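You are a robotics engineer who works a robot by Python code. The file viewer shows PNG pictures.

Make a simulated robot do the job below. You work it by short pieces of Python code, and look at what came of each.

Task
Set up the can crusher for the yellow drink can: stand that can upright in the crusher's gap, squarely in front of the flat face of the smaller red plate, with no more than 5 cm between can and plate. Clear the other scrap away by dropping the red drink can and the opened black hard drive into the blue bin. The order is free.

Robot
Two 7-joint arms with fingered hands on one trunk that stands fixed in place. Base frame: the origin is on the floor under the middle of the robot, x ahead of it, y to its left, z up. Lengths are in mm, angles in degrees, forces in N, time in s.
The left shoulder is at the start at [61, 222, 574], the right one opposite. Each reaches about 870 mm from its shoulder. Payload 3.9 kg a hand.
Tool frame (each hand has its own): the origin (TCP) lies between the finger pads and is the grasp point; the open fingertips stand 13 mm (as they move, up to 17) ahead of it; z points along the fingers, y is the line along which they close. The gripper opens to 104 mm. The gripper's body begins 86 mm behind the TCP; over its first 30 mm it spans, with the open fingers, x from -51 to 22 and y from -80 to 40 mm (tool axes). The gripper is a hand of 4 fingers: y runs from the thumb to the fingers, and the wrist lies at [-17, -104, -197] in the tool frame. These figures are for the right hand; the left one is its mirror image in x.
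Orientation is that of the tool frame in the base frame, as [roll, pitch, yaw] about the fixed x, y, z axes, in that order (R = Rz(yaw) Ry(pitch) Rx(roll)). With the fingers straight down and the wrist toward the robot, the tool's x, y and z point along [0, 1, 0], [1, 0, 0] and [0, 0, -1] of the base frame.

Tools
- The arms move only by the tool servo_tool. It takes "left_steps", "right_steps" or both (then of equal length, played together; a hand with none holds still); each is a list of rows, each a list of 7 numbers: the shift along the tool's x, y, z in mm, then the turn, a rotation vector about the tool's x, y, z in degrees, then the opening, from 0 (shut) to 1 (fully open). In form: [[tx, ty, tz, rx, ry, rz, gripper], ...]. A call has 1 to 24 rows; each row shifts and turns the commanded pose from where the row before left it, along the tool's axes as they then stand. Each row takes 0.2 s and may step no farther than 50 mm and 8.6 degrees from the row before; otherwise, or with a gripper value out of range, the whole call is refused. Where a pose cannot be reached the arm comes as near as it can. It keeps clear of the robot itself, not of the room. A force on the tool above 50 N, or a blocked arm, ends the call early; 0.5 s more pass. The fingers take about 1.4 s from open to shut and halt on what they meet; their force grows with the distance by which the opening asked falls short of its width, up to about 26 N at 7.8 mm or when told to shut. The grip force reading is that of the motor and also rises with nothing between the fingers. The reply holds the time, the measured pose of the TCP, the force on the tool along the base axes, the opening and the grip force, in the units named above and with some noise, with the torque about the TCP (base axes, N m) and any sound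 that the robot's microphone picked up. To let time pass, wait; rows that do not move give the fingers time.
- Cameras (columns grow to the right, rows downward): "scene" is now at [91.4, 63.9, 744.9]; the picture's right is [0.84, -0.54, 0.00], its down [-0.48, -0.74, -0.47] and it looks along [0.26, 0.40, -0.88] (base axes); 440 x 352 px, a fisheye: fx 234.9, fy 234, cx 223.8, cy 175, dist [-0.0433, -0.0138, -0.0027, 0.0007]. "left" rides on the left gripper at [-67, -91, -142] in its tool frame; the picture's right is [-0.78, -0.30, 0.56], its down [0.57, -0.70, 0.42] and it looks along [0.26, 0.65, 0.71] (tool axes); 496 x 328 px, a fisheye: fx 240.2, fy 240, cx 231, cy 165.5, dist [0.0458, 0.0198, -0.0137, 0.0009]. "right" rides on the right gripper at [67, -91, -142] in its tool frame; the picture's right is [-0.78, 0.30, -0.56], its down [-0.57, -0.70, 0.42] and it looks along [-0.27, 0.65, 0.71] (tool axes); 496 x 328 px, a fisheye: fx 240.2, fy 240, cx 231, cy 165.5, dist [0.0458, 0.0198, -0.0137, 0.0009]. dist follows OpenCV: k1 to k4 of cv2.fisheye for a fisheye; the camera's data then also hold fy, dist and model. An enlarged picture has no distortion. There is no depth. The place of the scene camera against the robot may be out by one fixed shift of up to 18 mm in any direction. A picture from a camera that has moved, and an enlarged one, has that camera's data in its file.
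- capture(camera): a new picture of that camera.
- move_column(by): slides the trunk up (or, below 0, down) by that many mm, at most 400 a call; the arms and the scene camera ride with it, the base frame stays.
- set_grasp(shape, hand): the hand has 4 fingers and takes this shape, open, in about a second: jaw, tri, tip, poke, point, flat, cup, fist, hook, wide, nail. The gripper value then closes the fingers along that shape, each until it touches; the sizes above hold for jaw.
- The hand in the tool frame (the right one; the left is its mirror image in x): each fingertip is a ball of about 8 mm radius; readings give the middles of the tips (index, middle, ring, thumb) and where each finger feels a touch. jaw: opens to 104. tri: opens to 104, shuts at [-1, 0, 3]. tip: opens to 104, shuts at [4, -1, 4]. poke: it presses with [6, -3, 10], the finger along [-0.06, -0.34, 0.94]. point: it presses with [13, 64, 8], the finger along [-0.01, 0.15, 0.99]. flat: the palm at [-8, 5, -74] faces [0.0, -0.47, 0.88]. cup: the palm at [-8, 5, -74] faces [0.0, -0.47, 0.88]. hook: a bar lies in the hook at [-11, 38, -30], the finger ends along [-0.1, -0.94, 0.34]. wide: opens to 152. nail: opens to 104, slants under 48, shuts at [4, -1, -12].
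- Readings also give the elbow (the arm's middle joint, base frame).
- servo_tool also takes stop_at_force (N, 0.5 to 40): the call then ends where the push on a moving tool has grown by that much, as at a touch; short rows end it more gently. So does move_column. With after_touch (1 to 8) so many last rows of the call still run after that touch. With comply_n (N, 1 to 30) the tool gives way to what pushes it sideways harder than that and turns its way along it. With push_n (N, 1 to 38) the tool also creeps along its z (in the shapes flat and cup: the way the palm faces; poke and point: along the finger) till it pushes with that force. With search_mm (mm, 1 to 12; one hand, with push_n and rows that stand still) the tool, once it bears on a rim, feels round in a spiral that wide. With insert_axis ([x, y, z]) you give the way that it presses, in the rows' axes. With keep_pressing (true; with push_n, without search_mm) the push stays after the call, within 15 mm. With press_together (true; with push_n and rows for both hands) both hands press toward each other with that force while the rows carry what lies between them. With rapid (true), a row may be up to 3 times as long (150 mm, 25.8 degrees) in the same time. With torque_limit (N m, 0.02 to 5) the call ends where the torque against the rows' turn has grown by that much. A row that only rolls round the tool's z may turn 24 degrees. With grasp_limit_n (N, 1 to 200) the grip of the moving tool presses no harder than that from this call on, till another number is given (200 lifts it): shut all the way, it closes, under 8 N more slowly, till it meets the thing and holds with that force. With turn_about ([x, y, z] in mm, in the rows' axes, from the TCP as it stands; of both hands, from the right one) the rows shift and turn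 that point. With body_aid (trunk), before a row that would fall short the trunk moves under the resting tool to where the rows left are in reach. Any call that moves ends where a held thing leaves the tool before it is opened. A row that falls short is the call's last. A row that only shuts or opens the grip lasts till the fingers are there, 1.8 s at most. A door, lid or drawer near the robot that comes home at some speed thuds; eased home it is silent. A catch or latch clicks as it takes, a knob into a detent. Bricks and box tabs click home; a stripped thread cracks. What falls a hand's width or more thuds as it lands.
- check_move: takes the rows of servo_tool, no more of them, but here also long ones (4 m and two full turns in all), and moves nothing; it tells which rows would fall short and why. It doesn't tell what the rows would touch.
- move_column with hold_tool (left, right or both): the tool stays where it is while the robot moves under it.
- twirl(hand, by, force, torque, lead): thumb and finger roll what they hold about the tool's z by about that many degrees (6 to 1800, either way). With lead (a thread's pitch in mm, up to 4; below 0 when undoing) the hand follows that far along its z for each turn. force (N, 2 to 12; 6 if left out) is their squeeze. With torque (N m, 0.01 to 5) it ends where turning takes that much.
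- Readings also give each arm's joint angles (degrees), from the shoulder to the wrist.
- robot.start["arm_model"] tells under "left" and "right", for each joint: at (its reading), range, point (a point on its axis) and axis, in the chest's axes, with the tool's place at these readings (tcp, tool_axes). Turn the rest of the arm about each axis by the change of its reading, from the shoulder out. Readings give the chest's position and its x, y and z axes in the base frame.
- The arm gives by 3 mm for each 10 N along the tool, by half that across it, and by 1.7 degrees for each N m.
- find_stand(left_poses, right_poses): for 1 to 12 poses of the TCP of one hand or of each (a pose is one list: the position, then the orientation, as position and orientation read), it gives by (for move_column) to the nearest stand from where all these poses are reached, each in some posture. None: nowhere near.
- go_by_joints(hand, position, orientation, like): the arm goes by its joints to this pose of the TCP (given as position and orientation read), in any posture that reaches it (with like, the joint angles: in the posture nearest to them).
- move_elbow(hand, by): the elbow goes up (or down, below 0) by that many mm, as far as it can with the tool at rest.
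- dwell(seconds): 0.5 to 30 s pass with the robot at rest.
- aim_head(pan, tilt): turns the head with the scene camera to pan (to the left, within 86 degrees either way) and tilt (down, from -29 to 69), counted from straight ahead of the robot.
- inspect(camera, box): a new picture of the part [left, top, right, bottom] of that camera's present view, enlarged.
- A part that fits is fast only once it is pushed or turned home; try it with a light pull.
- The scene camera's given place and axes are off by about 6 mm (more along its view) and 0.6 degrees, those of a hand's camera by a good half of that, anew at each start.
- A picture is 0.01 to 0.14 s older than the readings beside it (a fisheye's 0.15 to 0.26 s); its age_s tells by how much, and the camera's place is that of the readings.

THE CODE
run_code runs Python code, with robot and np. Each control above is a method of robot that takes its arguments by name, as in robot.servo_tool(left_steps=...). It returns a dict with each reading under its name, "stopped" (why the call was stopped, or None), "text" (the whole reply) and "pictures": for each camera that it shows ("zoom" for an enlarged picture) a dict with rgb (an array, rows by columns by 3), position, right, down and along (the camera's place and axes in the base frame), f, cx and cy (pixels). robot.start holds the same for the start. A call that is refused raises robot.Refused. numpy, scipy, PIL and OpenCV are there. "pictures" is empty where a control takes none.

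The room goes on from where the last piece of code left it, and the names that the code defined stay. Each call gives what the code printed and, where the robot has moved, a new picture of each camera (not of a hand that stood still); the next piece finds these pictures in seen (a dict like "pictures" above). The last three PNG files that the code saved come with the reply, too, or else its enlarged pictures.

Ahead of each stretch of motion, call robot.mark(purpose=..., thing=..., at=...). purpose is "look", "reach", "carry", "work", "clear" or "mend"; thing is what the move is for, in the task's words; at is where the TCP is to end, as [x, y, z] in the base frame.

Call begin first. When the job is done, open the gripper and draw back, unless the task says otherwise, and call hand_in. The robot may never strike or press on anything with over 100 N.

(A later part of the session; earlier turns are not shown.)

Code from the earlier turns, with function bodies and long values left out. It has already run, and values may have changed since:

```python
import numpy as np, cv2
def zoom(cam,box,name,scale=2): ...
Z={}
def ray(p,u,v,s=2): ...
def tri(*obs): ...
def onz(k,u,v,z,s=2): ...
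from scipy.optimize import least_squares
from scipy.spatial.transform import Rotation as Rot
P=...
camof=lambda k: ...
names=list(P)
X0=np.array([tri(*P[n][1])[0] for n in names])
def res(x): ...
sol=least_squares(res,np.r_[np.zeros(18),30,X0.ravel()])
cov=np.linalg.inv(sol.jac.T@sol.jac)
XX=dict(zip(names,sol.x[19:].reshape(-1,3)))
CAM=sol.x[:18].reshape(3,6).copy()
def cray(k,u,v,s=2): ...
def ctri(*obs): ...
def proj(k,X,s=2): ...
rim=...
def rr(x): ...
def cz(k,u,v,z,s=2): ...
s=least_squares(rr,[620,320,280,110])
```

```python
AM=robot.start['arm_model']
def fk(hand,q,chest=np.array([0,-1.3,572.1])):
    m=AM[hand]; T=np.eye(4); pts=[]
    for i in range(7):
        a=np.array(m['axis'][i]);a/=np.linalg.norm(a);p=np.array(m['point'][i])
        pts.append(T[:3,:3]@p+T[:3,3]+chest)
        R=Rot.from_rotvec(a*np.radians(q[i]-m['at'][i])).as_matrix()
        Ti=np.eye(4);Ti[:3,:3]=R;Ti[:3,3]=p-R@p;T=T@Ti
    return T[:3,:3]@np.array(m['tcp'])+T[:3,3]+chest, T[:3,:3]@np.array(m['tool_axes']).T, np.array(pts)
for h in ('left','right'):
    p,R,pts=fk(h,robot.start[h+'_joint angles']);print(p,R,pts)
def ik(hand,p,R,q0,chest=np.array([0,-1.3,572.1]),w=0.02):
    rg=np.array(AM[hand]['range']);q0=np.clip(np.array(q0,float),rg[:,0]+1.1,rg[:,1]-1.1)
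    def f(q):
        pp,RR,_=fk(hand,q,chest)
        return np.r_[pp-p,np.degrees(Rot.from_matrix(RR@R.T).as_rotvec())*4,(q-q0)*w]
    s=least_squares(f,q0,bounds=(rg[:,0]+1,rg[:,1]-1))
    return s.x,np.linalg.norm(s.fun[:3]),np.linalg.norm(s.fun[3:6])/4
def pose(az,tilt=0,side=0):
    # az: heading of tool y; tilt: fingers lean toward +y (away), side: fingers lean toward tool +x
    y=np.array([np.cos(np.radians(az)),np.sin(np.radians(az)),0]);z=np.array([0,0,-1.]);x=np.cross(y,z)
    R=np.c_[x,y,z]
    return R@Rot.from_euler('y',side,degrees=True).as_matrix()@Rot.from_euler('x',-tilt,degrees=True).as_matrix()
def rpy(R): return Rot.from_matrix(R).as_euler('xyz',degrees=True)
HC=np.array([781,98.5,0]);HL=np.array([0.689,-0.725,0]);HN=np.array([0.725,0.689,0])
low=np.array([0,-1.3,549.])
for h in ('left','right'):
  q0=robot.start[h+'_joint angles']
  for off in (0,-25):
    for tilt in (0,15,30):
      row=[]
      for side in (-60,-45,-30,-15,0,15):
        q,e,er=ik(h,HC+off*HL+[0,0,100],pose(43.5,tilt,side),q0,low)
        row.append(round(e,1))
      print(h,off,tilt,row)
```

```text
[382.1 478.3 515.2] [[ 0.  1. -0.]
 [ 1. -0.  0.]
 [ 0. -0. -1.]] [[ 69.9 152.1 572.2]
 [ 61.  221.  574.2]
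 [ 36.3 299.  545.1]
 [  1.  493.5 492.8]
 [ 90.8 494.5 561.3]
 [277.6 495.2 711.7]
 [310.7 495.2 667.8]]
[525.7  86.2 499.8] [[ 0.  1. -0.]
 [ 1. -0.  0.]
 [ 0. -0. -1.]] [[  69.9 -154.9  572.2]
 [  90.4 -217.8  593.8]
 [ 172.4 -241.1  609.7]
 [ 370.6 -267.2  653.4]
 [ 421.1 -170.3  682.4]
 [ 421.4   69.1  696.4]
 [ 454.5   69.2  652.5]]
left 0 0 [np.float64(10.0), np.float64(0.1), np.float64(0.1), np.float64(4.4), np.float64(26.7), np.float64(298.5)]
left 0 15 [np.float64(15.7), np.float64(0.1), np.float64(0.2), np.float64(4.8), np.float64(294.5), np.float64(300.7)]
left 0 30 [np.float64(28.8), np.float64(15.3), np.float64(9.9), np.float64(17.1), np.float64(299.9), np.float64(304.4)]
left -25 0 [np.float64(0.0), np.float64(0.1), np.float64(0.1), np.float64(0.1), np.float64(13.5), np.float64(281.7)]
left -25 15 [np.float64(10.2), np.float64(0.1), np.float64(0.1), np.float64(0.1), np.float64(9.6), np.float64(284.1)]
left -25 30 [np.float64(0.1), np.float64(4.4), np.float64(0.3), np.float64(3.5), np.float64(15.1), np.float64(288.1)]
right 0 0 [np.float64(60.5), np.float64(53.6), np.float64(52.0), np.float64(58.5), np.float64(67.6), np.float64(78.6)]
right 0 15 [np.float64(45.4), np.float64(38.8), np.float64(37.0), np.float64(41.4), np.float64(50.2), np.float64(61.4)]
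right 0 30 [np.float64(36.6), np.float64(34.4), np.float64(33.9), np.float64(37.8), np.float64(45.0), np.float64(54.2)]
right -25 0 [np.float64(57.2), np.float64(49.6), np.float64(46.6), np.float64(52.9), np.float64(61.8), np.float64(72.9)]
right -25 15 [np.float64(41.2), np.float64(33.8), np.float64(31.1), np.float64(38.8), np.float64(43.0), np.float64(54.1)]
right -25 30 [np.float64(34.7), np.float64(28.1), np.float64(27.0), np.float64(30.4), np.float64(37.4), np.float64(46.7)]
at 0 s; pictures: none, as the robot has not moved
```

```python
from scipy.spatial.transform import Slerp
from scipy.interpolate import PchipInterpolator
ST=robot.start
def cur(h,st=None):
    st=st or ST
    return np.array(st[h+'_position'],float),Rot.from_euler('xyz',st[h+'_orientation'],degrees=True).as_matrix()
def plan(p0,R0,g0,wps,vmax=42,wmax=7,n=None,smooth=40,ease=(0.35,0.2)):
    """wps: list of (p,R,g). Corner-rounded polyline; returns list of poses."""
    Ps=np.array([p0]+[w[0] for w in wps],float);Rs=Rot.from_matrix([R0]+[w[1] for w in wps]);Gs=[g0]+[w[2] for w in wps]
    seg=[max(np.linalg.norm(Ps[i+1]-Ps[i]),np.degrees((Rs[i].inv()*Rs[i+1]).magnitude())*vmax/wmax,1e-3) for i in range(len(wps))]
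    s=np.r_[0,np.cumsum(seg)];L=s[-1]
    ss=np.linspace(0,L,801);ds=ss[1]
    rv=(Rs[0].inv()*Rs).as_rotvec()
    D=np.c_[Ps,rv,Gs];F=np.array([np.interp(ss,s,D[:,k]) for k in range(7)]).T
    m=int(min(smooth/ds,399))
    if m>1 and len(wps)>1:
        E=np.r_[2*F[0]-F[m:0:-1],F,2*F[-1]-F[-2:-m-2:-1]];k=np.hanning(2*m+1);k/=k.sum()
        F=np.array([np.convolve(E[:,j],k,'valid') for j in range(7)]).T
    def prof(n):
        v=np.ones(n)
        for i in range(n): v[i]=min(1,ease[0]+0.33*i,ease[1]+0.22*(n-1-i))
        return v
    if n is None:
        n=1
        while prof(n).sum()*vmax<L: n+=1
    v=prof(n);t=np.cumsum(v)/v.sum()*L
    out=[]
    for x in t:
        f=np.array([np.interp(x,ss,F[:,k]) for k in range(7)])
        out.append((f[:3],(Rs[0]*Rot.from_rotvec(f[3:6])).as_matrix(),float(np.clip(f[6],0,1))))
    return out
def rows(p0,R0,poses):
    r=[];p,R=p0,R0
    for q,S,g in poses:
        r.append([float(a) for a in list(R.T@(q-p))+list(np.degrees(Rot.from_matrix(R.T@S).as_rotvec()))+[g]]);p,R=q,S
    return r
def brief(r):
    global ST
    ST=r
    print(r['text'])
def simq(h,poses,q0,chest=None):
    q=np.array(q0,float);out=[]
    for p,R,g in poses:
        q,e,er=ik(h,p,R,q,np.array(ST['chest position']) if chest is None else chest);out.append((q,e,er))
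    return out
RED=np.array([483,469.2,0]);YEL=np.array([621.5,594.5,0]);BC=np.array([664,341,0.])
pl,Rl=cur('left');pr,Rr=cur('right')
L1=plan(pl,Rl,1,[(RED+[-8,0,330],pose(27),1),(RED+[0,0,205],pose(32),1)],smooth=90)
R1=plan(pr,Rr,1,[(np.array([470,-130,510.]),pose(20),1)],n=len(L1))
print(len(L1))
print(robot.check_move(left_steps=rows(pl,Rl,L1),right_steps=rows(pr,Rr,R1))['text'])
print(simq('left',L1,ST['left_joint angles'])[-1],simq('right',R1,ST['right_joint angles'])[-1])
for name,p,R in [('red',RED+[0,0,112],pose(32)),('binhi',BC+[0,0,420],pose(35)),('binlo',BC+[0,0,220],pose(35)),
   ('hdd25',HC+[0,0,100],pose(43.5,0,-25)),('hdd30',HC+[0,0,100],pose(43.5,0,-30)),('hdd20',HC+[0,0,100],pose(43.5,0,-20)),('yel',YEL+[0,0,112],pose(25)),('yel35',YEL+[0,0,112],pose(35)),('yeltilt',YEL+[0,0,112],pose(25,12)),('goal',np.array([377,757,112]),pose(45))]:
    print(name,robot.find_stand(left_poses=[list(map(float,p))+list(map(float,rpy(R)))])['text'])
```

```text
11
every row is in reach
left fingertips at the last pose, as now bent (base frame): [[540.0, 489.0, 202.0], [528.0, 509.0, 201.0], [515.0, 529.0, 205.0], [432.0, 436.0, 204.0]]
right fingertips at the last pose, as now bent (base frame): [[522.0, -99.0, 506.0], [531.0, -120.0, 505.0], [538.0, -143.0, 509.0], [415.0, -150.0, 508.0]]
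(array([-14.6,  59.3,  -6.2, 113.9,  22.5, -62.8,  60.8]), np.float64(0.0002466107466510032), np.float64(6.533461832816351e-05)) (array([  72.3,   86.1,  -46.2,  121.6,  -91.9,   72.3, -143. ]), np.float64(0.0003953867012695108), np.float64(0.00012866877733076702))
red by: 0.0
binhi by: 0.0
binlo by: 0.0
hdd25 by: None
hdd30 by: None
hdd20 by: None
yel by: None
yel35 by: None
yeltilt by: 0.0
goal by: 0.0
at 0 s; pictures: scene
```

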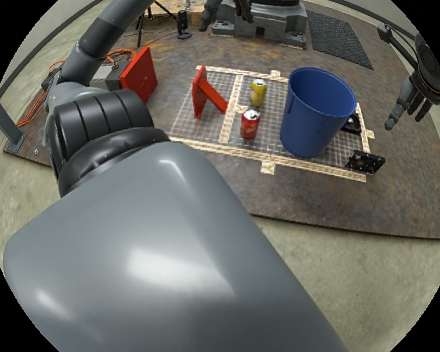

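```python
def fs(p,R,h='left'):
    r=robot.find_stand(**{h+'_poses':[list(map(float,p))+list(map(float,rpy(R)))]})
    return r.get('by')
def wristd(p,R):
    w=p+R@np.array([17,-104,-197.]); return np.linalg.norm(w-np.array([61,222,574]))
for off in (0,-20,-40):
  for tilt in (0,10,20):
    row=[]
    for side in (-50,-40,-30,-20):
        p=HC+off*HL+[0,0,105];R=pose(43.5,tilt,side)
        row.append((fs(p,R),int(wristd(p,R))))
    print(off,tilt,row)
for az in (15,25,35,45):
    print('yel',az,[(fs(YEL+[0,0,112],pose(az,t)),int(wristd(YEL+[0,0,112],pose(az,t)))) for t in (0,5,10,15,20)])
```

```text
0 0 [(None, 645), (None, 646), (None, 654), (None, 668)]
0 10 [(None, 647), (None, 648), (None, 654), (None, 667)]
0 20 [(None, 659), (None, 658), (None, 663), (None, 673)]
-20 0 [(None, 632), (None, 632), (None, 639), (None, 653)]
-20 10 [(None, 634), (None, 634), (None, 640), (None, 652)]
-20 20 [(None, 645), (None, 644), (None, 649), (None, 658)]
-40 0 [(None, 619), (None, 619), (None, 625), (None, 638)]
-40 10 [(None, 621), (None, 620), (None, 625), (None, 637)]
-40 20 [(None, 631), (None, 630), (None, 634), (None, 643)]
yel 15 [(None, 639), (None, 629), (None, 621), (None, 615), (None, 612)]
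yel 25 [(None, 631), (None, 621), (None, 612), (0.0, 605), (0.0, 601)]
yel 35 [(None, 627), (None, 616), (0.0, 607), (0.0, 600), (0.0, 596)]
yel 45 [(None, 626), (None, 615), (0.0, 607), (0.0, 600), (0.0, 596)]
at 0 s; pictures: scene
```

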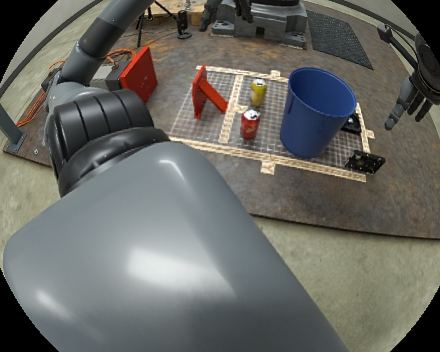

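```python
def cm(poses,rposes=None):
    pl,Rl=cur('left');pr,Rr=cur('right')
    kw={'left_steps':rows(pl,Rl,poses)}
    if rposes: kw['right_steps']=rows(pr,Rr,rposes)
    return robot.check_move(**kw)['text']
RP=(np.array([470,-130,510.]),pose(10),1)
for off,side in [(0,-30),(-20,-30),(-20,-40),(-40,-30),(-40,-45)]:
    R=pose(43.5,0,side);p=HC+off*HL+[0,0,105]
    ps=[(RED+[0,0,300],pose(32),1),(BC+[0,0,420],pose(35),1),(p+[-30,-20,280],R,1),(p,R,1)]
    print(off,side,cm(ps,[RP]*4));print()
print(cm([(YEL+[0,0,300],pose(32),1),(YEL+[0,0,112],pose(32),1)]))
```

```text
0 -30 every row is in reach
left fingertips at the last pose, as now bent (base frame): [[832.0, 129.0, 109.0], [820.0, 144.0, 97.0], [804.0, 161.0, 88.0], [738.0, 56.0, 105.0]]
right fingertips at the last pose, as now bent (base frame): [[527.0, -108.0, 506.0], [532.0, -130.0, 505.0], [535.0, -154.0, 509.0], [412.0, -140.0, 508.0]]

-20 -30 every row is in reach
left fingertips at the last pose, as now bent (base frame): [[818.0, 144.0, 109.0], [806.0, 158.0, 97.0], [790.0, 175.0, 88.0], [724.0, 70.0, 105.0]]
right fingertips at the last pose, as now bent (base frame): [[527.0, -108.0, 506.0], [532.0, -130.0, 505.0], [535.0, -154.0, 509.0], [412.0, -140.0, 508.0]]

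-20 -40 every row is in reach
left fingertips at the last pose, as now bent (base frame): [[818.0, 144.0, 111.0], [807.0, 157.0, 96.0], [793.0, 172.0, 83.0], [724.0, 70.0, 105.0]]
right fingertips at the last pose, as now bent (base frame): [[527.0, -108.0, 506.0], [532.0, -130.0, 505.0], [535.0, -154.0, 509.0], [412.0, -140.0, 508.0]]

-40 -30 every row is in reach
left fingertips at the last pose, as now bent (base frame): [[805.0, 158.0, 109.0], [792.0, 173.0, 97.0], [776.0, 189.0, 88.0], [711.0, 85.0, 105.0]]
right fingertips at the last pose, as now bent (base frame): [[527.0, -108.0, 506.0], [532.0, -130.0, 505.0], [535.0, -154.0, 509.0], [412.0, -140.0, 508.0]]

-40 -45 every row is in reach
left fingertips at the last pose, as now bent (base frame): [[804.0, 159.0, 112.0], [794.0, 171.0, 95.0], [780.0, 185.0, 81.0], [711.0, 84.0, 105.0]]
right fingertips at the last pose, as now bent (base frame): [[527.0, -108.0, 506.0], [532.0, -130.0, 505.0], [535.0, -154.0, 509.0], [412.0, -140.0, 508.0]]

every row is in reach
left fingertips at the last pose, as now bent (base frame): [[678.0, 614.0, 109.0], [667.0, 634.0, 108.0], [654.0, 655.0, 112.0], [571.0, 561.0, 111.0]]
at 0 s; pictures: scene
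```

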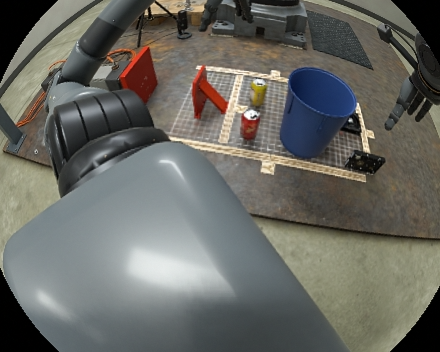

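```python
pl,Rl=cur('left');pr,Rr=cur('right')
L1=plan(pl,Rl,1,[(RED+[-8,0,330],pose(27),1),(RED+[0,0,200],pose(32),1)],smooth=90)
R1=plan(pr,Rr,1,[(np.array([470,-130,510.]),pose(5),1)],n=len(L1))
robot.mark(purpose='reach',thing='red drink can',at=[483,469,112])
brief(robot.servo_tool(left_steps=rows(pl,Rl,L1),right_steps=rows(pr,Rr,R1)))
```

```text
time: 2.6
left_position: [482.3, 468.1, 199.7]
left_orientation: [-180.0, -0.1, 121.8]
left_force: [-0.5, 0.4, -0.1]
left_torque: [0.02, 0.0, -0.04]
left_opening: 103.8
left_grip_force: 0.0
left_shape: jaw
left_fingertips: [[-11.9, 59.3, 2.6], [10.1, 60.8, 3.5], [34.8, 59.9, 0.2], [-0.5, -60.3, 1.5]]
left_joint angles: [-14.6, 63.1, -9.0, 113.8, 22.9, -60.7, 64.6]
left_elbow: [40.7, 479.4, 436.4]
right_position: [471.6, -129.2, 509.2]
right_orientation: [179.9, 0.1, 94.9]
right_force: [0.5, -0.5, 0.1]
right_torque: [0.0, 0.0, -0.02]
right_opening: 103.7
right_grip_force: 0.1
right_shape: jaw
right_fingertips: [[11.0, 59.2, 2.7], [-11.6, 60.2, 4.4], [-35.2, 59.8, 0.3], [0.6, -60.3, 0.2]]
right_joint angles: [77.8, 83.0, -49.3, 123.0, -98.9, 81.2, -124.3]
right_elbow: [228.3, -461.9, 651.5]
left joints allow a turn about the tool's z of: [50.0, -110.0]
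right joints allow a turn about the tool's z of: [320.0, -30.0]
trunk travel left (down, up): [-25.0, 915.0]
chest position: [0.0, -1.4, 572.0]
chest axes: [[1.0, 0.0, -0.0002], [0.0, 1.0, -0.0001], [0.0002, 0.0001, 1.0]]
head pan, tilt: [57.0, 61.7]
at 3 s; pictures: scene, right, left
```

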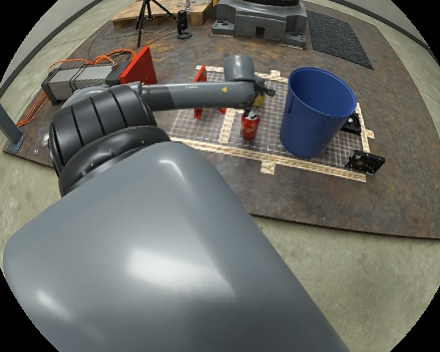

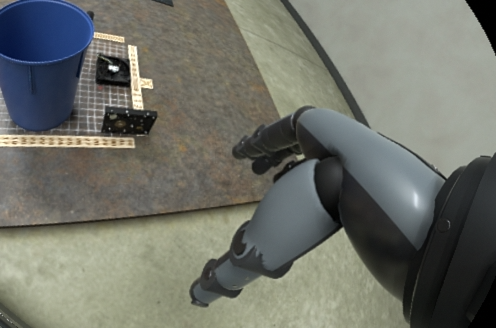

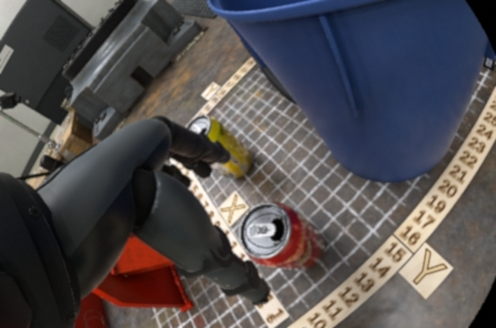

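```python
Z['l4']=zoom('left',[200,170,350,328],'l4.png')
Z['l5']=zoom('left',[330,150,496,328],'l5.png')
Z['s7']=zoom('scene',[205,50,295,150],'s7.png')
print(proj('l4',[483,469.2,147]),proj('l4',[XX['x16a'],XX['x16b'],XX['Xt']]),proj('l5',[XX['Ya'],XX['Yb'],XX['gapa'],XX['gapb']]))
```

```text
[[382.3 284.4]] [[445.8 916.2]
 [547.3 817.3]
 [221.1 182.1]] [[544.9 378.3]
 [630.8 305.2]
 [397.6 187.6]
 [467.  239.7]]
at 3 s; pictures: l4.png, l5.png, s7.png
```

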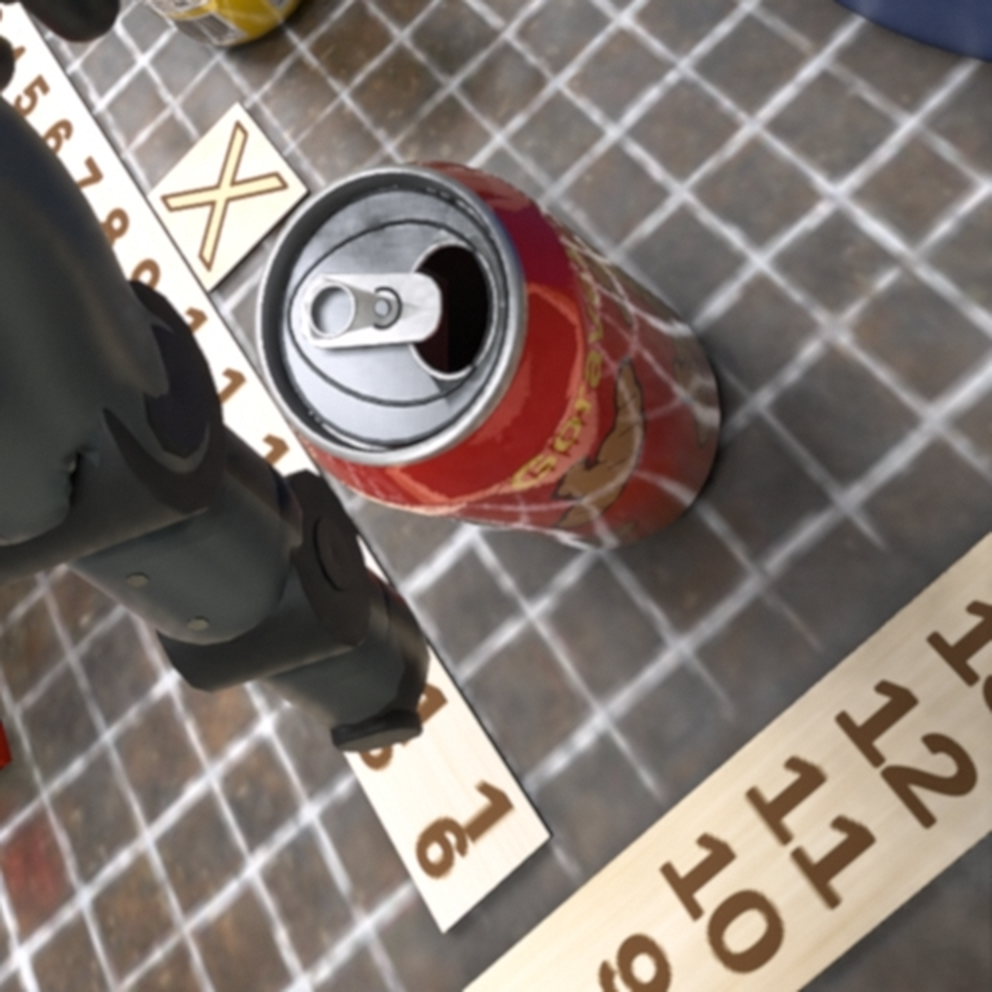

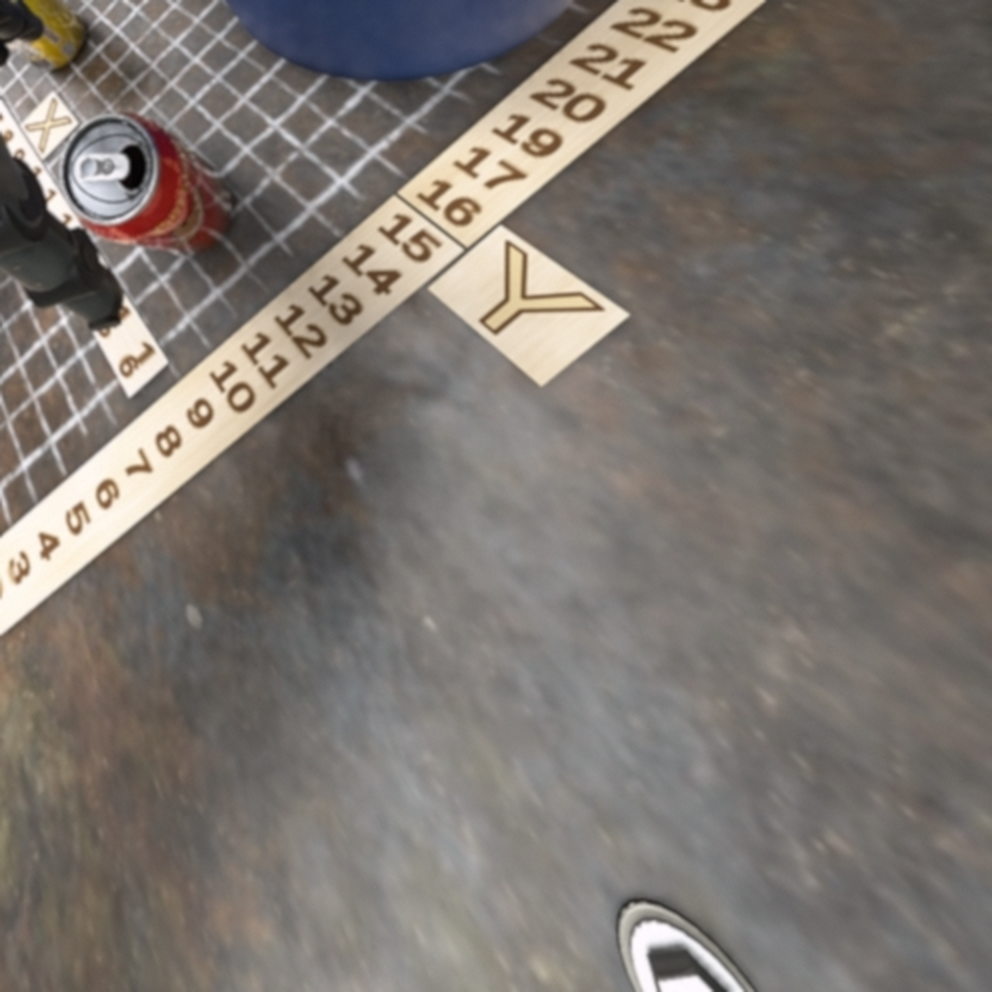

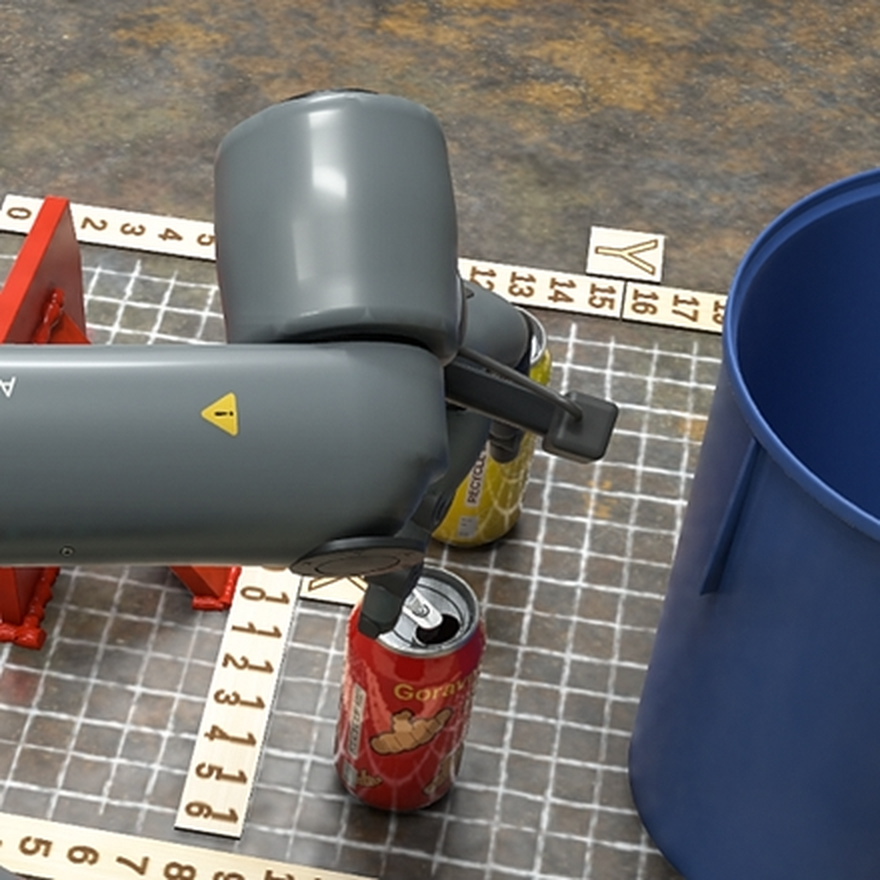

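```python
P['x16a'][1].extend([('l4',444,931),('l5',130,398)])
P['x16b'][1].extend([('l4',551,835),('l5',167,364)])
P['Xt'][1].append(('l4',224,194))
P['red'][1].append(('l4',392,316))
P['Ya'][1].append(('l5',542,386));P['Yb'][1].append(('l5',629,315))
P['gapa'][1].append(('l5',398,194));P['gapb'][1].append(('l5',466,249))
def axes(p): return np.array([p['right'],p['down'],p['along']],float).T
def corr(k,cams):
    i=camof(k)
    if i==0: return cams[0,:3],Rot.from_rotvec(np.radians(cams[0,3:]))
    A=axes(Z[k]);return A@cams[i,:3],Rot.from_rotvec(np.radians(A@cams[i,3:]))
def fit():
    global CAM,XX,ZP
    names=list(P);X0=np.array([tri(*P[n][1])[0] for n in names])
    RAYS={n:[(o[0],)+ray(Z[o[0]],*o[1:]) for o in P[n][1]] for n in names}
    keys=sorted({o[0] for n in names for o in P[n][1]})
    def res(x):
        cams=x[:18].reshape(3,6); zp=x[18]; X=x[19:].reshape(-1,3); r=[]
        C={k:corr(k,cams) for k in keys};C={k:(a,b.as_matrix()) for k,(a,b) in C.items()}
        for i,n in enumerate(names):
            for k,c,d in RAYS[n]:
                v=X[i]-c-C[k][0];L=np.linalg.norm(v); r+=list(np.cross(v/L,C[k][1]@d)/np.hypot(0.0008,0.4/L))
            if P[n][0]: r.append((X[i,2]-zp)/0.5)
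        r+=list(cams[0,:3]/10)+list(cams[0,3:]/0.4)
        for k in (1,2): r+=list(cams[k,:3]/2.2)+list(cams[k,3:]/0.25)
        return np.array(r)
    sol=least_squares(res,np.r_[np.zeros(18),30,X0.ravel()])
    CAM=sol.x[:18].reshape(3,6);ZP=sol.x[18];XX=dict(zip(names,sol.x[19:].reshape(-1,3)))
    cov=np.linalg.inv(sol.jac.T@sol.jac)
    print(sol.cost,CAM.round(2).tolist(),ZP,np.sqrt(cov[18,18]))
    for n in ('red','yel','sc1','sc2','sc3'): print(n,XX[n])
    print(np.linalg.norm(XX['sc1']-XX['sc3']), np.linalg.norm(XX['32a']-XX['gapa'])/16)
def cray(k,u,v,s=2):
    c,d=ray(Z[k],u,v,s);a,b=corr(k,CAM);return c+a,b.apply(d)
def proj(k,X,s=2):
    p=Z[k];a,b=corr(k,CAM)
    v=b.inv().apply(np.atleast_2d(X)-(np.array(p['position'])+a))
    q=np.linalg.solve(axes(p),v.T).T
    if p.get('model')=='fisheye':
        th=np.arctan2(np.hypot(q[:,0],q[:,1]),q[:,2]);k1,k2,k3,k4=p['dist']
        td=th*(1+k1*th**2+k2*th**4+k3*th**6+k4*th**8);rr=np.hypot(q[:,0],q[:,1])
        uv=np.c_[p['f']*td*q[:,0]/rr+p['cx'],p['fy']*td*q[:,1]/rr+p['cy']]
    else: uv=np.c_[p['f']*q[:,0]/q[:,2]+p['cx'],p['f']*q[:,1]/q[:,2]+p['cy']]
    return (uv+0.5)*s-0.5
fit()
rp=[(257,318),(290,225),(390,168),(490,208),(528,310),(490,415),(380,466),(290,420)]
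for z in (143,147,151):
    s=least_squares(lambda x:[np.linalg.norm(cz('l4',u,v,z)[:2]-x[:2])-x[2] for u,v in rp],[480,470,27]);print(z,s.x,s.fun)
```

```text
28.192548176361765 [[1.09, -12.18, -4.67, -0.21, -0.01, -0.28], [0.94, -3.05, -4.13, -0.37, 0.39, 0.09], [-0.72, 2.12, 3.02, -0.2, -0.0, -0.1]] 24.014381886308776 2.1334707374547026
red [480.5 465.3 142.3]
yel [620.7 591.9 146.3]
sc1 [739.4 133.4 121.8]
sc2 [768.1 102.4 123. ]
sc3 [809.2  58.7 124.7]
102.2918855455769 25.4962688968752
143 [480.9 466.4  27.4] [ 0.3  0.2 -0.3 -0.1  0.2  0.1 -0.3 -0.2]
147 [480.2 464.3  26.9] [ 0.2  0.2 -0.3 -0.1  0.2  0.1 -0.2 -0.2]
151 [479.4 462.2  26.3] [ 0.2  0.2 -0.3 -0.1  0.2  0.1 -0.2 -0.2]
at 3 s; pictures: none, as the robot has not moved
```

```python
RED=np.array([480.7,465.7,0]);Rg=pose(32)
pl,Rl=cur('left')
tgt=RED-2*Rg[:,0]+[0,0,108]
L=plan(pl,Rl,1,[(tgt+[0,0,55],Rg,1),(tgt,Rg,0.85)],vmax=28,smooth=15)
brief(robot.servo_tool(left_steps=rows(pl,Rl,L)))
brief(robot.servo_tool(left_steps=[[0,0,0,0,0,0,0]],grasp_limit_n=8))
```

```text
time: 4.5
left_position: [483.8, 463.9, 108.7]
left_orientation: [179.9, 0.1, 122.3]
left_force: [-0.2, -0.1, 0.0]
left_torque: [-0.03, 0.01, 0.02]
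left_opening: 88.3
left_grip_force: 0.0
left_shape: jaw
left_fingertips: [[-10.2, 50.3, 5.1], [11.3, 52.8, 3.8], [33.9, 52.1, -0.7], [0.4, -47.8, 4.2]]
left_joint angles: [-10.9, 54.3, -18.5, 100.9, 11.8, -51.7, 67.5]
left_elbow: [49.9, 452.4, 398.0]
right_position: [471.6, -129.0, 509.2]
right_orientation: [179.9, 0.1, 94.9]
right_force: [1.1, -0.8, -0.3]
right_torque: [-0.01, 0.01, -0.01]
right_opening: 103.7
right_grip_force: 0.1
right_shape: jaw
right_fingertips: [[11.0, 59.2, 2.7], [-11.6, 60.2, 4.4], [-35.2, 59.8, 0.3], [0.6, -60.3, 0.2]]
right_joint angles: [77.9, 82.9, -49.4, 123.0, -98.9, 81.3, -124.2]
right_elbow: [229.0, -465.8, 654.7]
left joints allow a turn about the tool's z of: [40.0, -160.0]
trunk travel left (down, up): [-25.0, 915.0]
chest position: [0.0, -1.4, 572.0]
chest axes: [[1.0, 0.0, -0.0001], [0.0, 1.0, -0.0001], [0.0001, 0.0001, 1.0]]
head pan, tilt: [57.0, 61.7]
time: 6.2
left_position: [483.7, 463.5, 108.7]
left_orientation: [179.9, 0.2, 122.3]
left_force: [0.0, 0.1, -0.4]
left_mean force: [-0.09, -0.15, 0.07]
left_torque: [0.0, -0.03, 0.0]
left_opening: 60.4
left_grip_force: 8.1
left_shape: jaw
left_fingertips: [[-10.4, 35.2, 3.8], [11.3, 37.8, 4.3], [32.2, 31.3, -0.5], [0.2, -41.0, 2.1]]
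left_touch: [[-6.7, 28.6, 3.7], -, -, [1.8, -32.7, 3.2]]
left_joint angles: [-10.9, 54.3, -18.5, 101.0, 11.9, -51.7, 67.4]
left_elbow: [49.9, 452.4, 398.0]
right_position: [471.6, -129.0, 509.2]
right_orientation: [179.9, 0.1, 94.9]
right_force: [0.3, 0.2, 0.2]
right_mean force: [-0.08, 0.06, 0.06]
right_torque: [0.03, -0.02, 0.01]
right_opening: 103.7
right_grip_force: 0.1
right_shape: jaw
right_fingertips: [[11.0, 59.2, 2.7], [-11.6, 60.2, 4.4], [-35.2, 59.8, 0.3], [0.6, -60.3, 0.2]]
right_joint angles: [77.9, 82.9, -49.4, 123.0, -98.9, 81.3, -124.2]
right_elbow: [229.0, -465.8, 654.7]
left joints allow a turn about the tool's z of: [40.0, -160.0]
trunk travel left (down, up): [-25.0, 915.0]
chest position: [0.0, -1.4, 572.0]
chest axes: [[1.0, 0.0, -0.0001], [0.0, 1.0, -0.0001], [0.0001, 0.0001, 1.0]]
head pan, tilt: [57.0, 61.7]
at 6 s; pictures: scene, left
```

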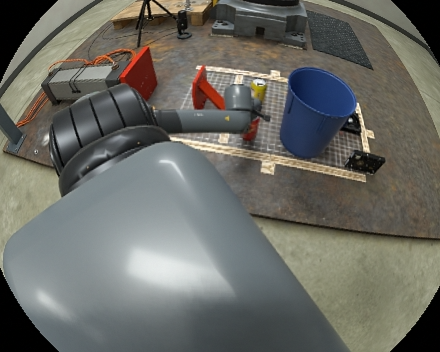

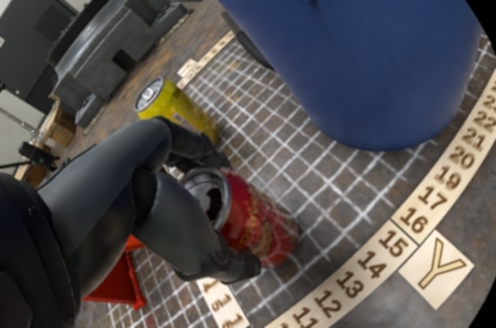

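```python
s=least_squares(rr,[620,320,280,110]);BIN=s.x;print(BIN)
BC=np.array([BIN[0],BIN[1],0])
pl,Rl=cur('left')
d=(BC-RED);d[2]=0;d/=np.linalg.norm(d)
L=plan(pl,Rl,0,[(pl+[0,0,110],Rl,0),(RED+25*d+[0,0,410],pose(33),0),(BC+[0,0,425],pose(35),0),(BC+[0,0,330],pose(35),0)],smooth=70)
for p,R,g in L: print(p, 'can edge to rim',round(np.linalg.norm(p[:2]-BC[:2])-33-BIN[3]),'bottom over rim',round(p[2]-88-BIN[2]))
print(robot.check_move(left_steps=rows(pl,Rl,L))['text'])
Z['l6']=zoom('left',[130,130,330,300],'l6.png')
```

```text
[663.  336.7 290.  121.7]
[483.7 463.5 122.5] can edge to rim 65 bottom over rim -256
[483.7 463.5 149.2] can edge to rim 65 bottom over rim -229
[483.8 463.4 188.6] can edge to rim 65 bottom over rim -189
[485.1 462.5 227.9] can edge to rim 63 bottom over rim -150
[488.1 460.4 267. ] can edge to rim 59 bottom over rim -111
[491.7 457.9 306.1] can edge to rim 55 bottom over rim -72
[495.2 455.4 345.3] can edge to rim 51 bottom over rim -33
[500.2 451.9 382.6] can edge to rim 45 bottom over rim 5
[515.7 441.  406.6] can edge to rim 26 bottom over rim 29
[544.2 420.7 414. ] can edge to rim -9 bottom over rim 36
[576.2 398.1 417. ] can edge to rim -49 bottom over rim 39
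[608.3 375.4 419.9] can edge to rim -88 bottom over rim 42
[639.  353.7 421.1] can edge to rim -125 bottom over rim 43
[658.5 339.9 407.6] can edge to rim -149 bottom over rim 30
[662.8 336.8 379.4] can edge to rim -155 bottom over rim 1
[663.  336.7 354.4] can edge to rim -155 bottom over rim -24
[663.  336.7 337.9] can edge to rim -155 bottom over rim -40
[663.  336.7 330. ] can edge to rim -155 bottom over rim -48
every row is in reach
left fingertips at the last pose, as now bent (base frame): [[697.0, 348.0, 326.0], [687.0, 367.0, 326.0], [669.0, 380.0, 330.0], [629.0, 314.0, 327.0]]
at 6 s; pictures: scene, l6.png
```

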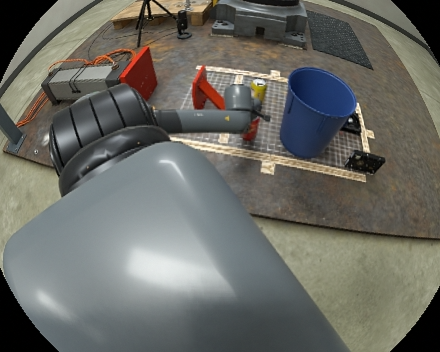

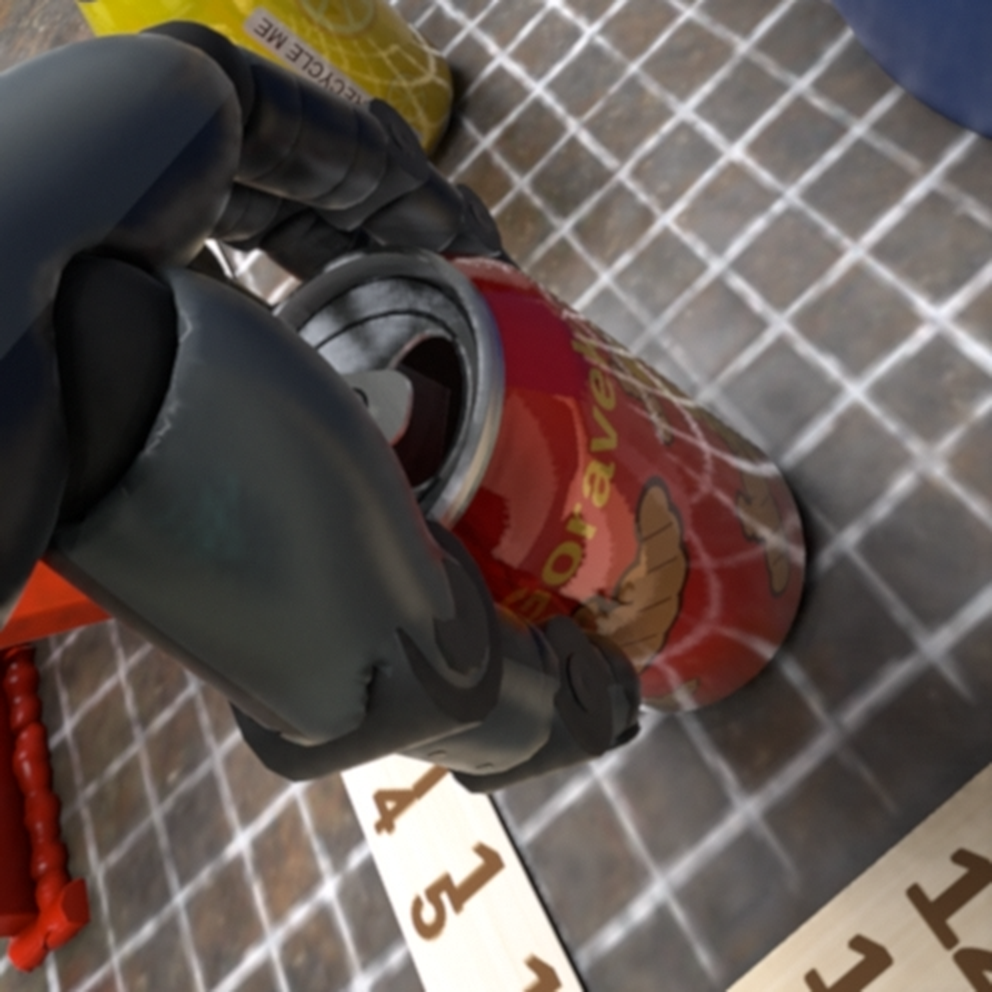

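```python
L=plan(pl,Rl,0,[(pl+[0,0,110],Rl,0),(RED+25*d+[0,0,412],pose(33),0),(BC+[0,0,425],pose(35),0),(BC+[0,0,215],pose(35),0)],smooth=70)
print(len(L))
robot.mark(purpose='carry',thing='red drink can',at=[663,337,215])
brief(robot.servo_tool(left_steps=rows(pl,Rl,L)))
```

```text
20
time: 7.9
left_position: [487.6, 459.7, 266.8]
left_orientation: [179.7, 0.2, 122.2]
left_force: [0.1, -0.5, 0.1]
left_torque: [0.0, -0.02, 0.01]
left_opening: 34.7
left_grip_force: 0.0
left_shape: jaw
left_fingertips: [[-8.6, 22.5, 4.2], [11.0, 26.7, 3.4], [31.8, 23.8, 0.4], [0.3, -23.6, 3.1]]
left_joint angles: [-14.7, 66.9, -1.7, 120.9, 30.0, -68.6, 64.0]
left_elbow: [45.2, 490.6, 458.4]
right_position: [471.5, -129.2, 509.4]
right_orientation: [179.9, 0.0, 94.9]
right_force: [0.1, -0.9, -0.4]
right_torque: [-0.01, 0.03, -0.01]
right_opening: 103.7
right_grip_force: 0.1
right_shape: jaw
right_fingertips: [[11.0, 59.2, 2.7], [-11.6, 60.2, 4.4], [-35.2, 59.8, 0.3], [0.6, -60.3, 0.2]]
right_joint angles: [77.9, 82.9, -49.4, 122.9, -98.9, 81.3, -124.3]
right_elbow: [229.0, -465.8, 654.7]
left joints allow a turn about the tool's z of: [220.0, -110.0]
trunk travel left (down, up): [-25.0, 915.0]
chest position: [-0.1, -1.6, 571.8]
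chest axes: [[1.0, 0.0, 0.0001], [0.0, 1.0, 0.0005], [-0.0001, -0.0005, 1.0]]
head pan, tilt: [57.0, 61.7]
heard: thud
stopped in row 7 (left hand): the held thing left the tool; the commanded pose is now the measured one
at 8 s; pictures: scene, left
```

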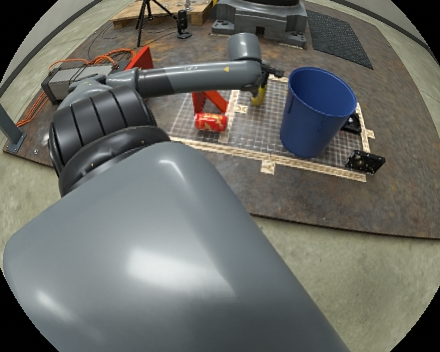

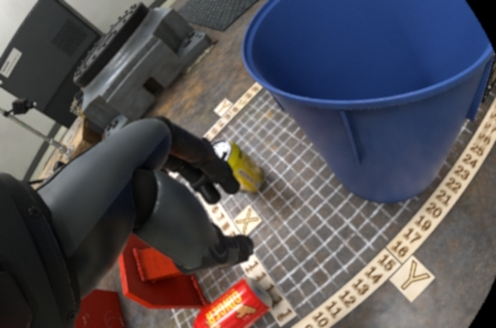

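```python
Z['s8']=zoom('scene',[170,75,260,160],'s8.png')
Z['l7']=zoom('left',[150,210,320,328],'l7.png')
r=robot.capture(camera='scene');print(r['text'])
Z['s9']=zoom('scene',[170,75,260,160],'s9.png')
```

```text
taken
at 9 s; pictures: s8.png, l7.png, s9.png
```

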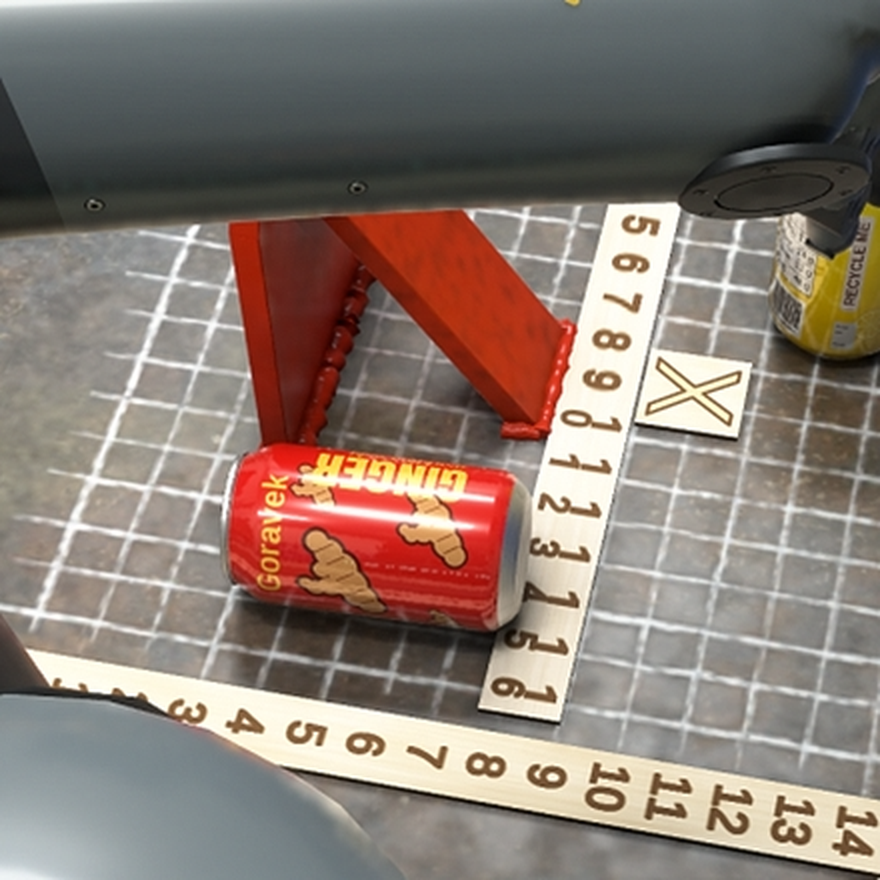

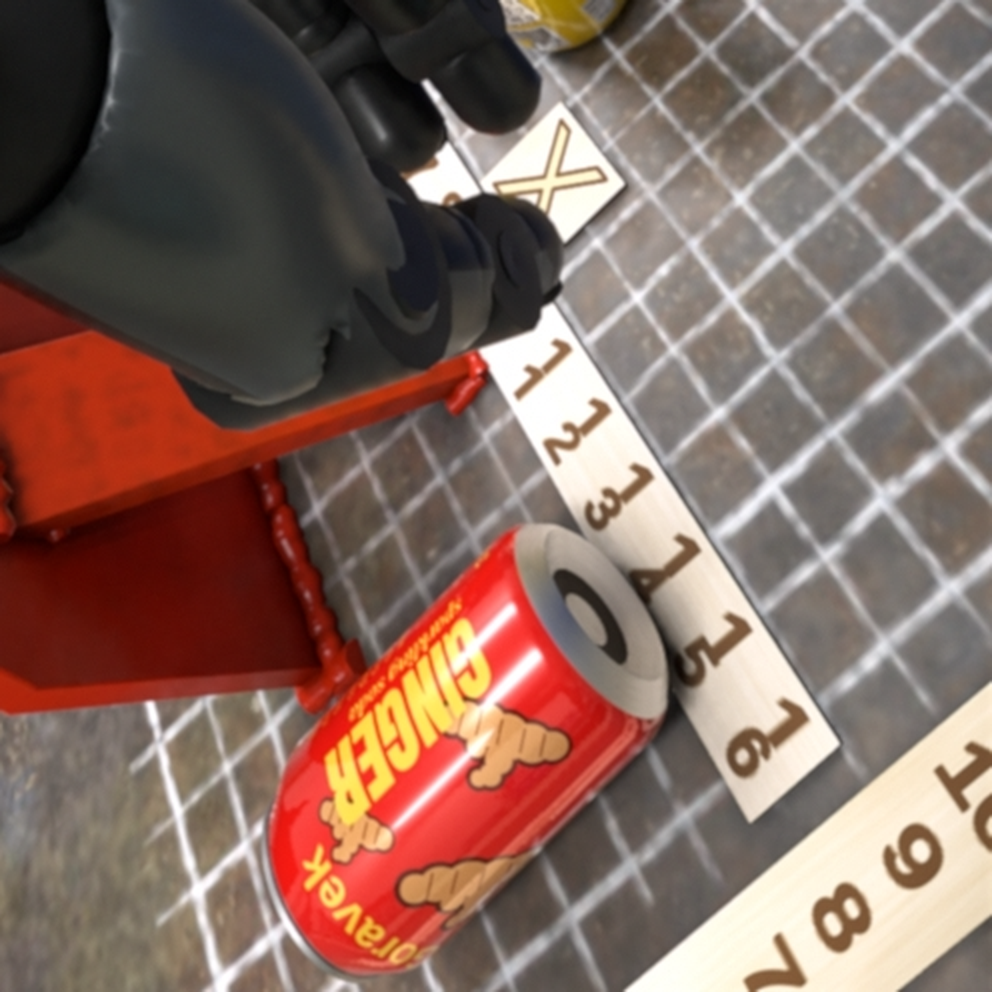

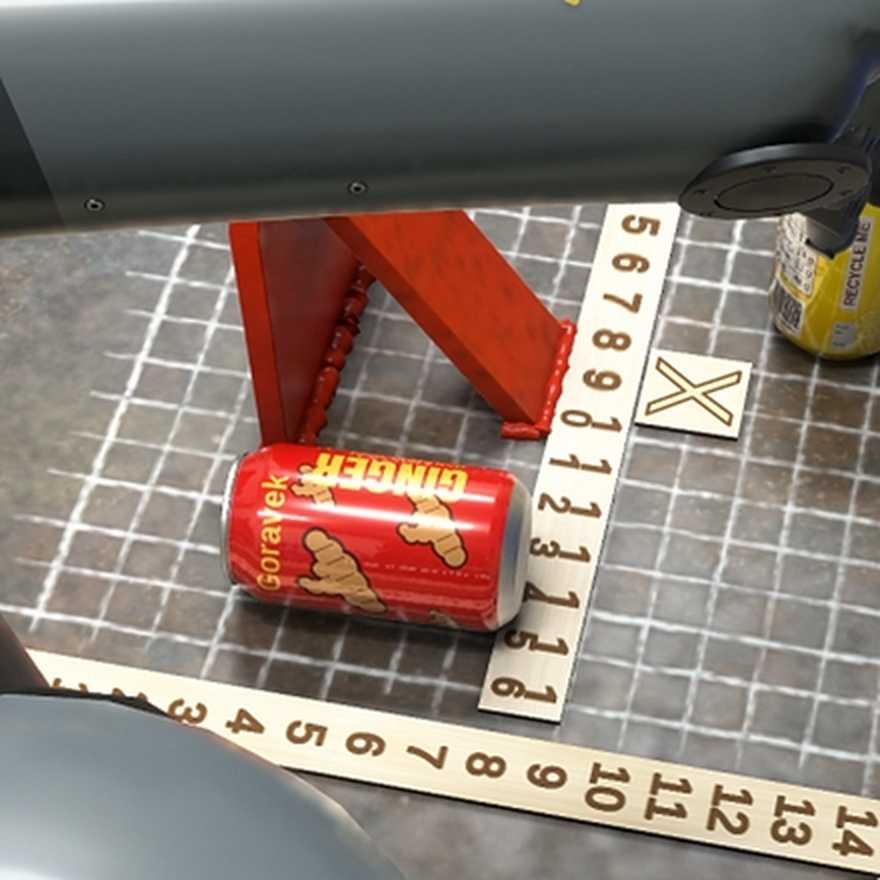

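```python
P['x16a'][1].extend([('l7',751,822),('s8',477,709)])
P['x16b'][1].extend([('l7',839,745),('s8',559,721)])
P['Xt'][1].extend([('l7',551,183),('s8',694,393)])
fit()
FL=ZP-3
sil={'s8':[(275,443),(400,457),(495,469),(260,600),(380,617),(490,631)],'l7':[(500,542),(420,626),(300,745),(650,738),(560,826),(430,950)]}
def cyl(x):
    c0=np.array([x[0],x[1],x[3]]);a=np.array([np.cos(x[2]),np.sin(x[2]),0]);r=[]
    for k in sil:
        for u,v in sil[k]:
            c,d=cray(k,u,v);n=np.cross(d,a);n/=np.linalg.norm(n);r.append(abs((c0-c)@n)-x[4])
    r.append((c0[:2]-np.array([355,580]))@a[:2])
    return r
s=least_squares(cyl,[355,580,-0.75,54,33]);print(s.x,np.degrees(s.x[2]),s.fun)
c0=np.array([s.x[0],s.x[1],s.x[3]]);ax=np.array([np.cos(s.x[2]),np.sin(s.x[2]),0])
bot=cz('l7',590,615,c0[2]);print('bottom centre',bot,(bot-c0)@ax)
print('plate edge shoulder',ctri(('s2',126,408),('l2',375,743)), ctri(('s6',317,762),('l7',298,686),('l2',490,731)),ctri(('s6',350,768),('l7',322,669)))
print('top',ctri(('s6',279,335),('l2',287,722)),ctri(('s6',316,338),('l2',297,694)))
print('weld',cz('l7',305,712,FL+2),cz('l7',364,668,FL+2),'brace foot',cz('l7',452,413,FL+2),cz('l7',487,372,FL+2))
uu=np.array([-ax[1],ax[0],0])
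for n,X in [('flat',ctri(('s6',317,762),('l7',298,686))[0]),('back',ctri(('s6',350,768),('l7',322,669))[0]),('weld',cz('l7',364,668,FL+2)),('brace',cz('l7',452,413,FL+2))]:
    print(n,'along',(X-c0)@ax,'across',(X-c0)@uu)
```

```text
34.64407929464437 [[0.54, -12.22, -4.45, -0.28, -0.01, -0.28], [1.45, -2.37, -4.51, -0.34, 0.4, 0.03], [-0.54, 2.39, 2.81, -0.21, 0.03, -0.14]] 23.541650522943982 2.1168704456184924
red [480.  464.7 141.8]
yel [620.4 591.5 145.5]
sc1 [739.3 132.6 121.5]
sc2 [768.  101.7 122.8]
sc3 [809.2  57.9 124.6]
102.37206429222424 25.523543666329168
[356.6 581.7  -0.7  53.3  32.5] -42.67485317785227 [-0.1  0.7  0.8  0.2  0.6  0.3 -0.3 -0.9 -0.3 -0.2 -0.2 -0.8  0. ]
bottom centre [403.8 538.9  53.3] 63.683702519411305
plate edge shoulder (array([354.9, 664. , 150.8]), [0.4, 0.4]) (array([354.6, 663.5,  28.5]), [1.5, 1.3, 1.6]) (array([362.8, 656.1,  27.6]), [0.8, 0.8])
top (array([369.4, 678. , 192.4]), [0.4, 0.4]) (array([376.5, 668.1, 194.9]), [0.1, 0.1])
weld [347.8 663.2  22.5] [366.3 640.7  22.5] brace foot [452.2 620.5  22.5] [468.  607.8  22.5]
flat along -58.76273510128043 across 61.50495323043801
back along -45.84874494831069 across 58.85752838183532
weld along -32.8235493439457 across 49.91805542263583
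brace along 44.0411827416189 across 93.27669776386432
at 9 s; pictures: none, as the robot has not moved
```

```python
pl,Rl=cur('left')
Rg=pose(47.3);tgt=c0+17*ax;tgt[2]=47
L=plan(pl,Rl,0.33,[(tgt+[8,-8,150],Rg,0.95),(tgt+[0,0,75],Rg,0.9),(tgt,Rg,0.88)],vmax=34,smooth=50,ease=(0.35,0.15))
print(len(L),tgt)
t=robot.check_move(left_steps=rows(pl,Rl,L))['text'];print(t)
if t.startswith('every row'):
    robot.mark(purpose='mend',thing='red drink can',at=[float(a) for a in tgt])
    brief(robot.servo_tool(left_steps=rows(pl,Rl,L)))
```

```text
13 [369.1 570.2  47. ]
every row is in reach
left fingertips at the last pose, as now bent (base frame): [[379.0, 570.0, 40.0], [369.0, 586.0, 41.0], [353.0, 596.0, 45.0], [359.0, 559.0, 42.0]]
time: 11.9
left_position: [369.1, 569.1, 45.0]
left_orientation: [-179.7, 0.0, 137.1]
left_force: [0.0, -0.1, 0.9]
left_torque: [-0.04, 0.01, 0.0]
left_opening: 92.1
left_grip_force: 0.0
left_shape: jaw
left_fingertips: [[-11.4, 54.1, 4.1], [10.9, 52.6, 3.9], [34.5, 54.7, -0.1], [0.5, -54.2, 2.8]]
left_joint angles: [-25.8, 45.7, -5.6, 92.0, 5.6, -42.0, 69.8]
left_elbow: [-24.0, 423.8, 378.9]
right_position: [471.6, -129.0, 509.2]
right_orientation: [179.9, 0.1, 94.9]
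right_force: [0.3, 0.5, -0.6]
right_torque: [-0.02, -0.04, 0.01]
right_opening: 103.7
right_grip_force: 0.1
right_shape: jaw
right_fingertips: [[11.0, 59.2, 2.7], [-11.6, 60.2, 4.4], [-35.2, 59.8, 0.3], [0.6, -60.3, 0.2]]
right_joint angles: [77.9, 82.9, -49.3, 122.9, -98.8, 81.3, -124.3]
right_elbow: [232.2, -462.4, 650.3]
left joints allow a turn about the tool's z of: [130.0, -160.0]
trunk travel left (down, up): [-25.0, 915.0]
chest position: [-0.5, -0.3, 572.0]
chest axes: [[1.0, 0.0, -0.0001], [0.0, 1.0, -0.0001], [0.0001, 0.0001, 1.0]]
head pan, tilt: [57.0, 61.7]
at 12 s; pictures: scene, left
```

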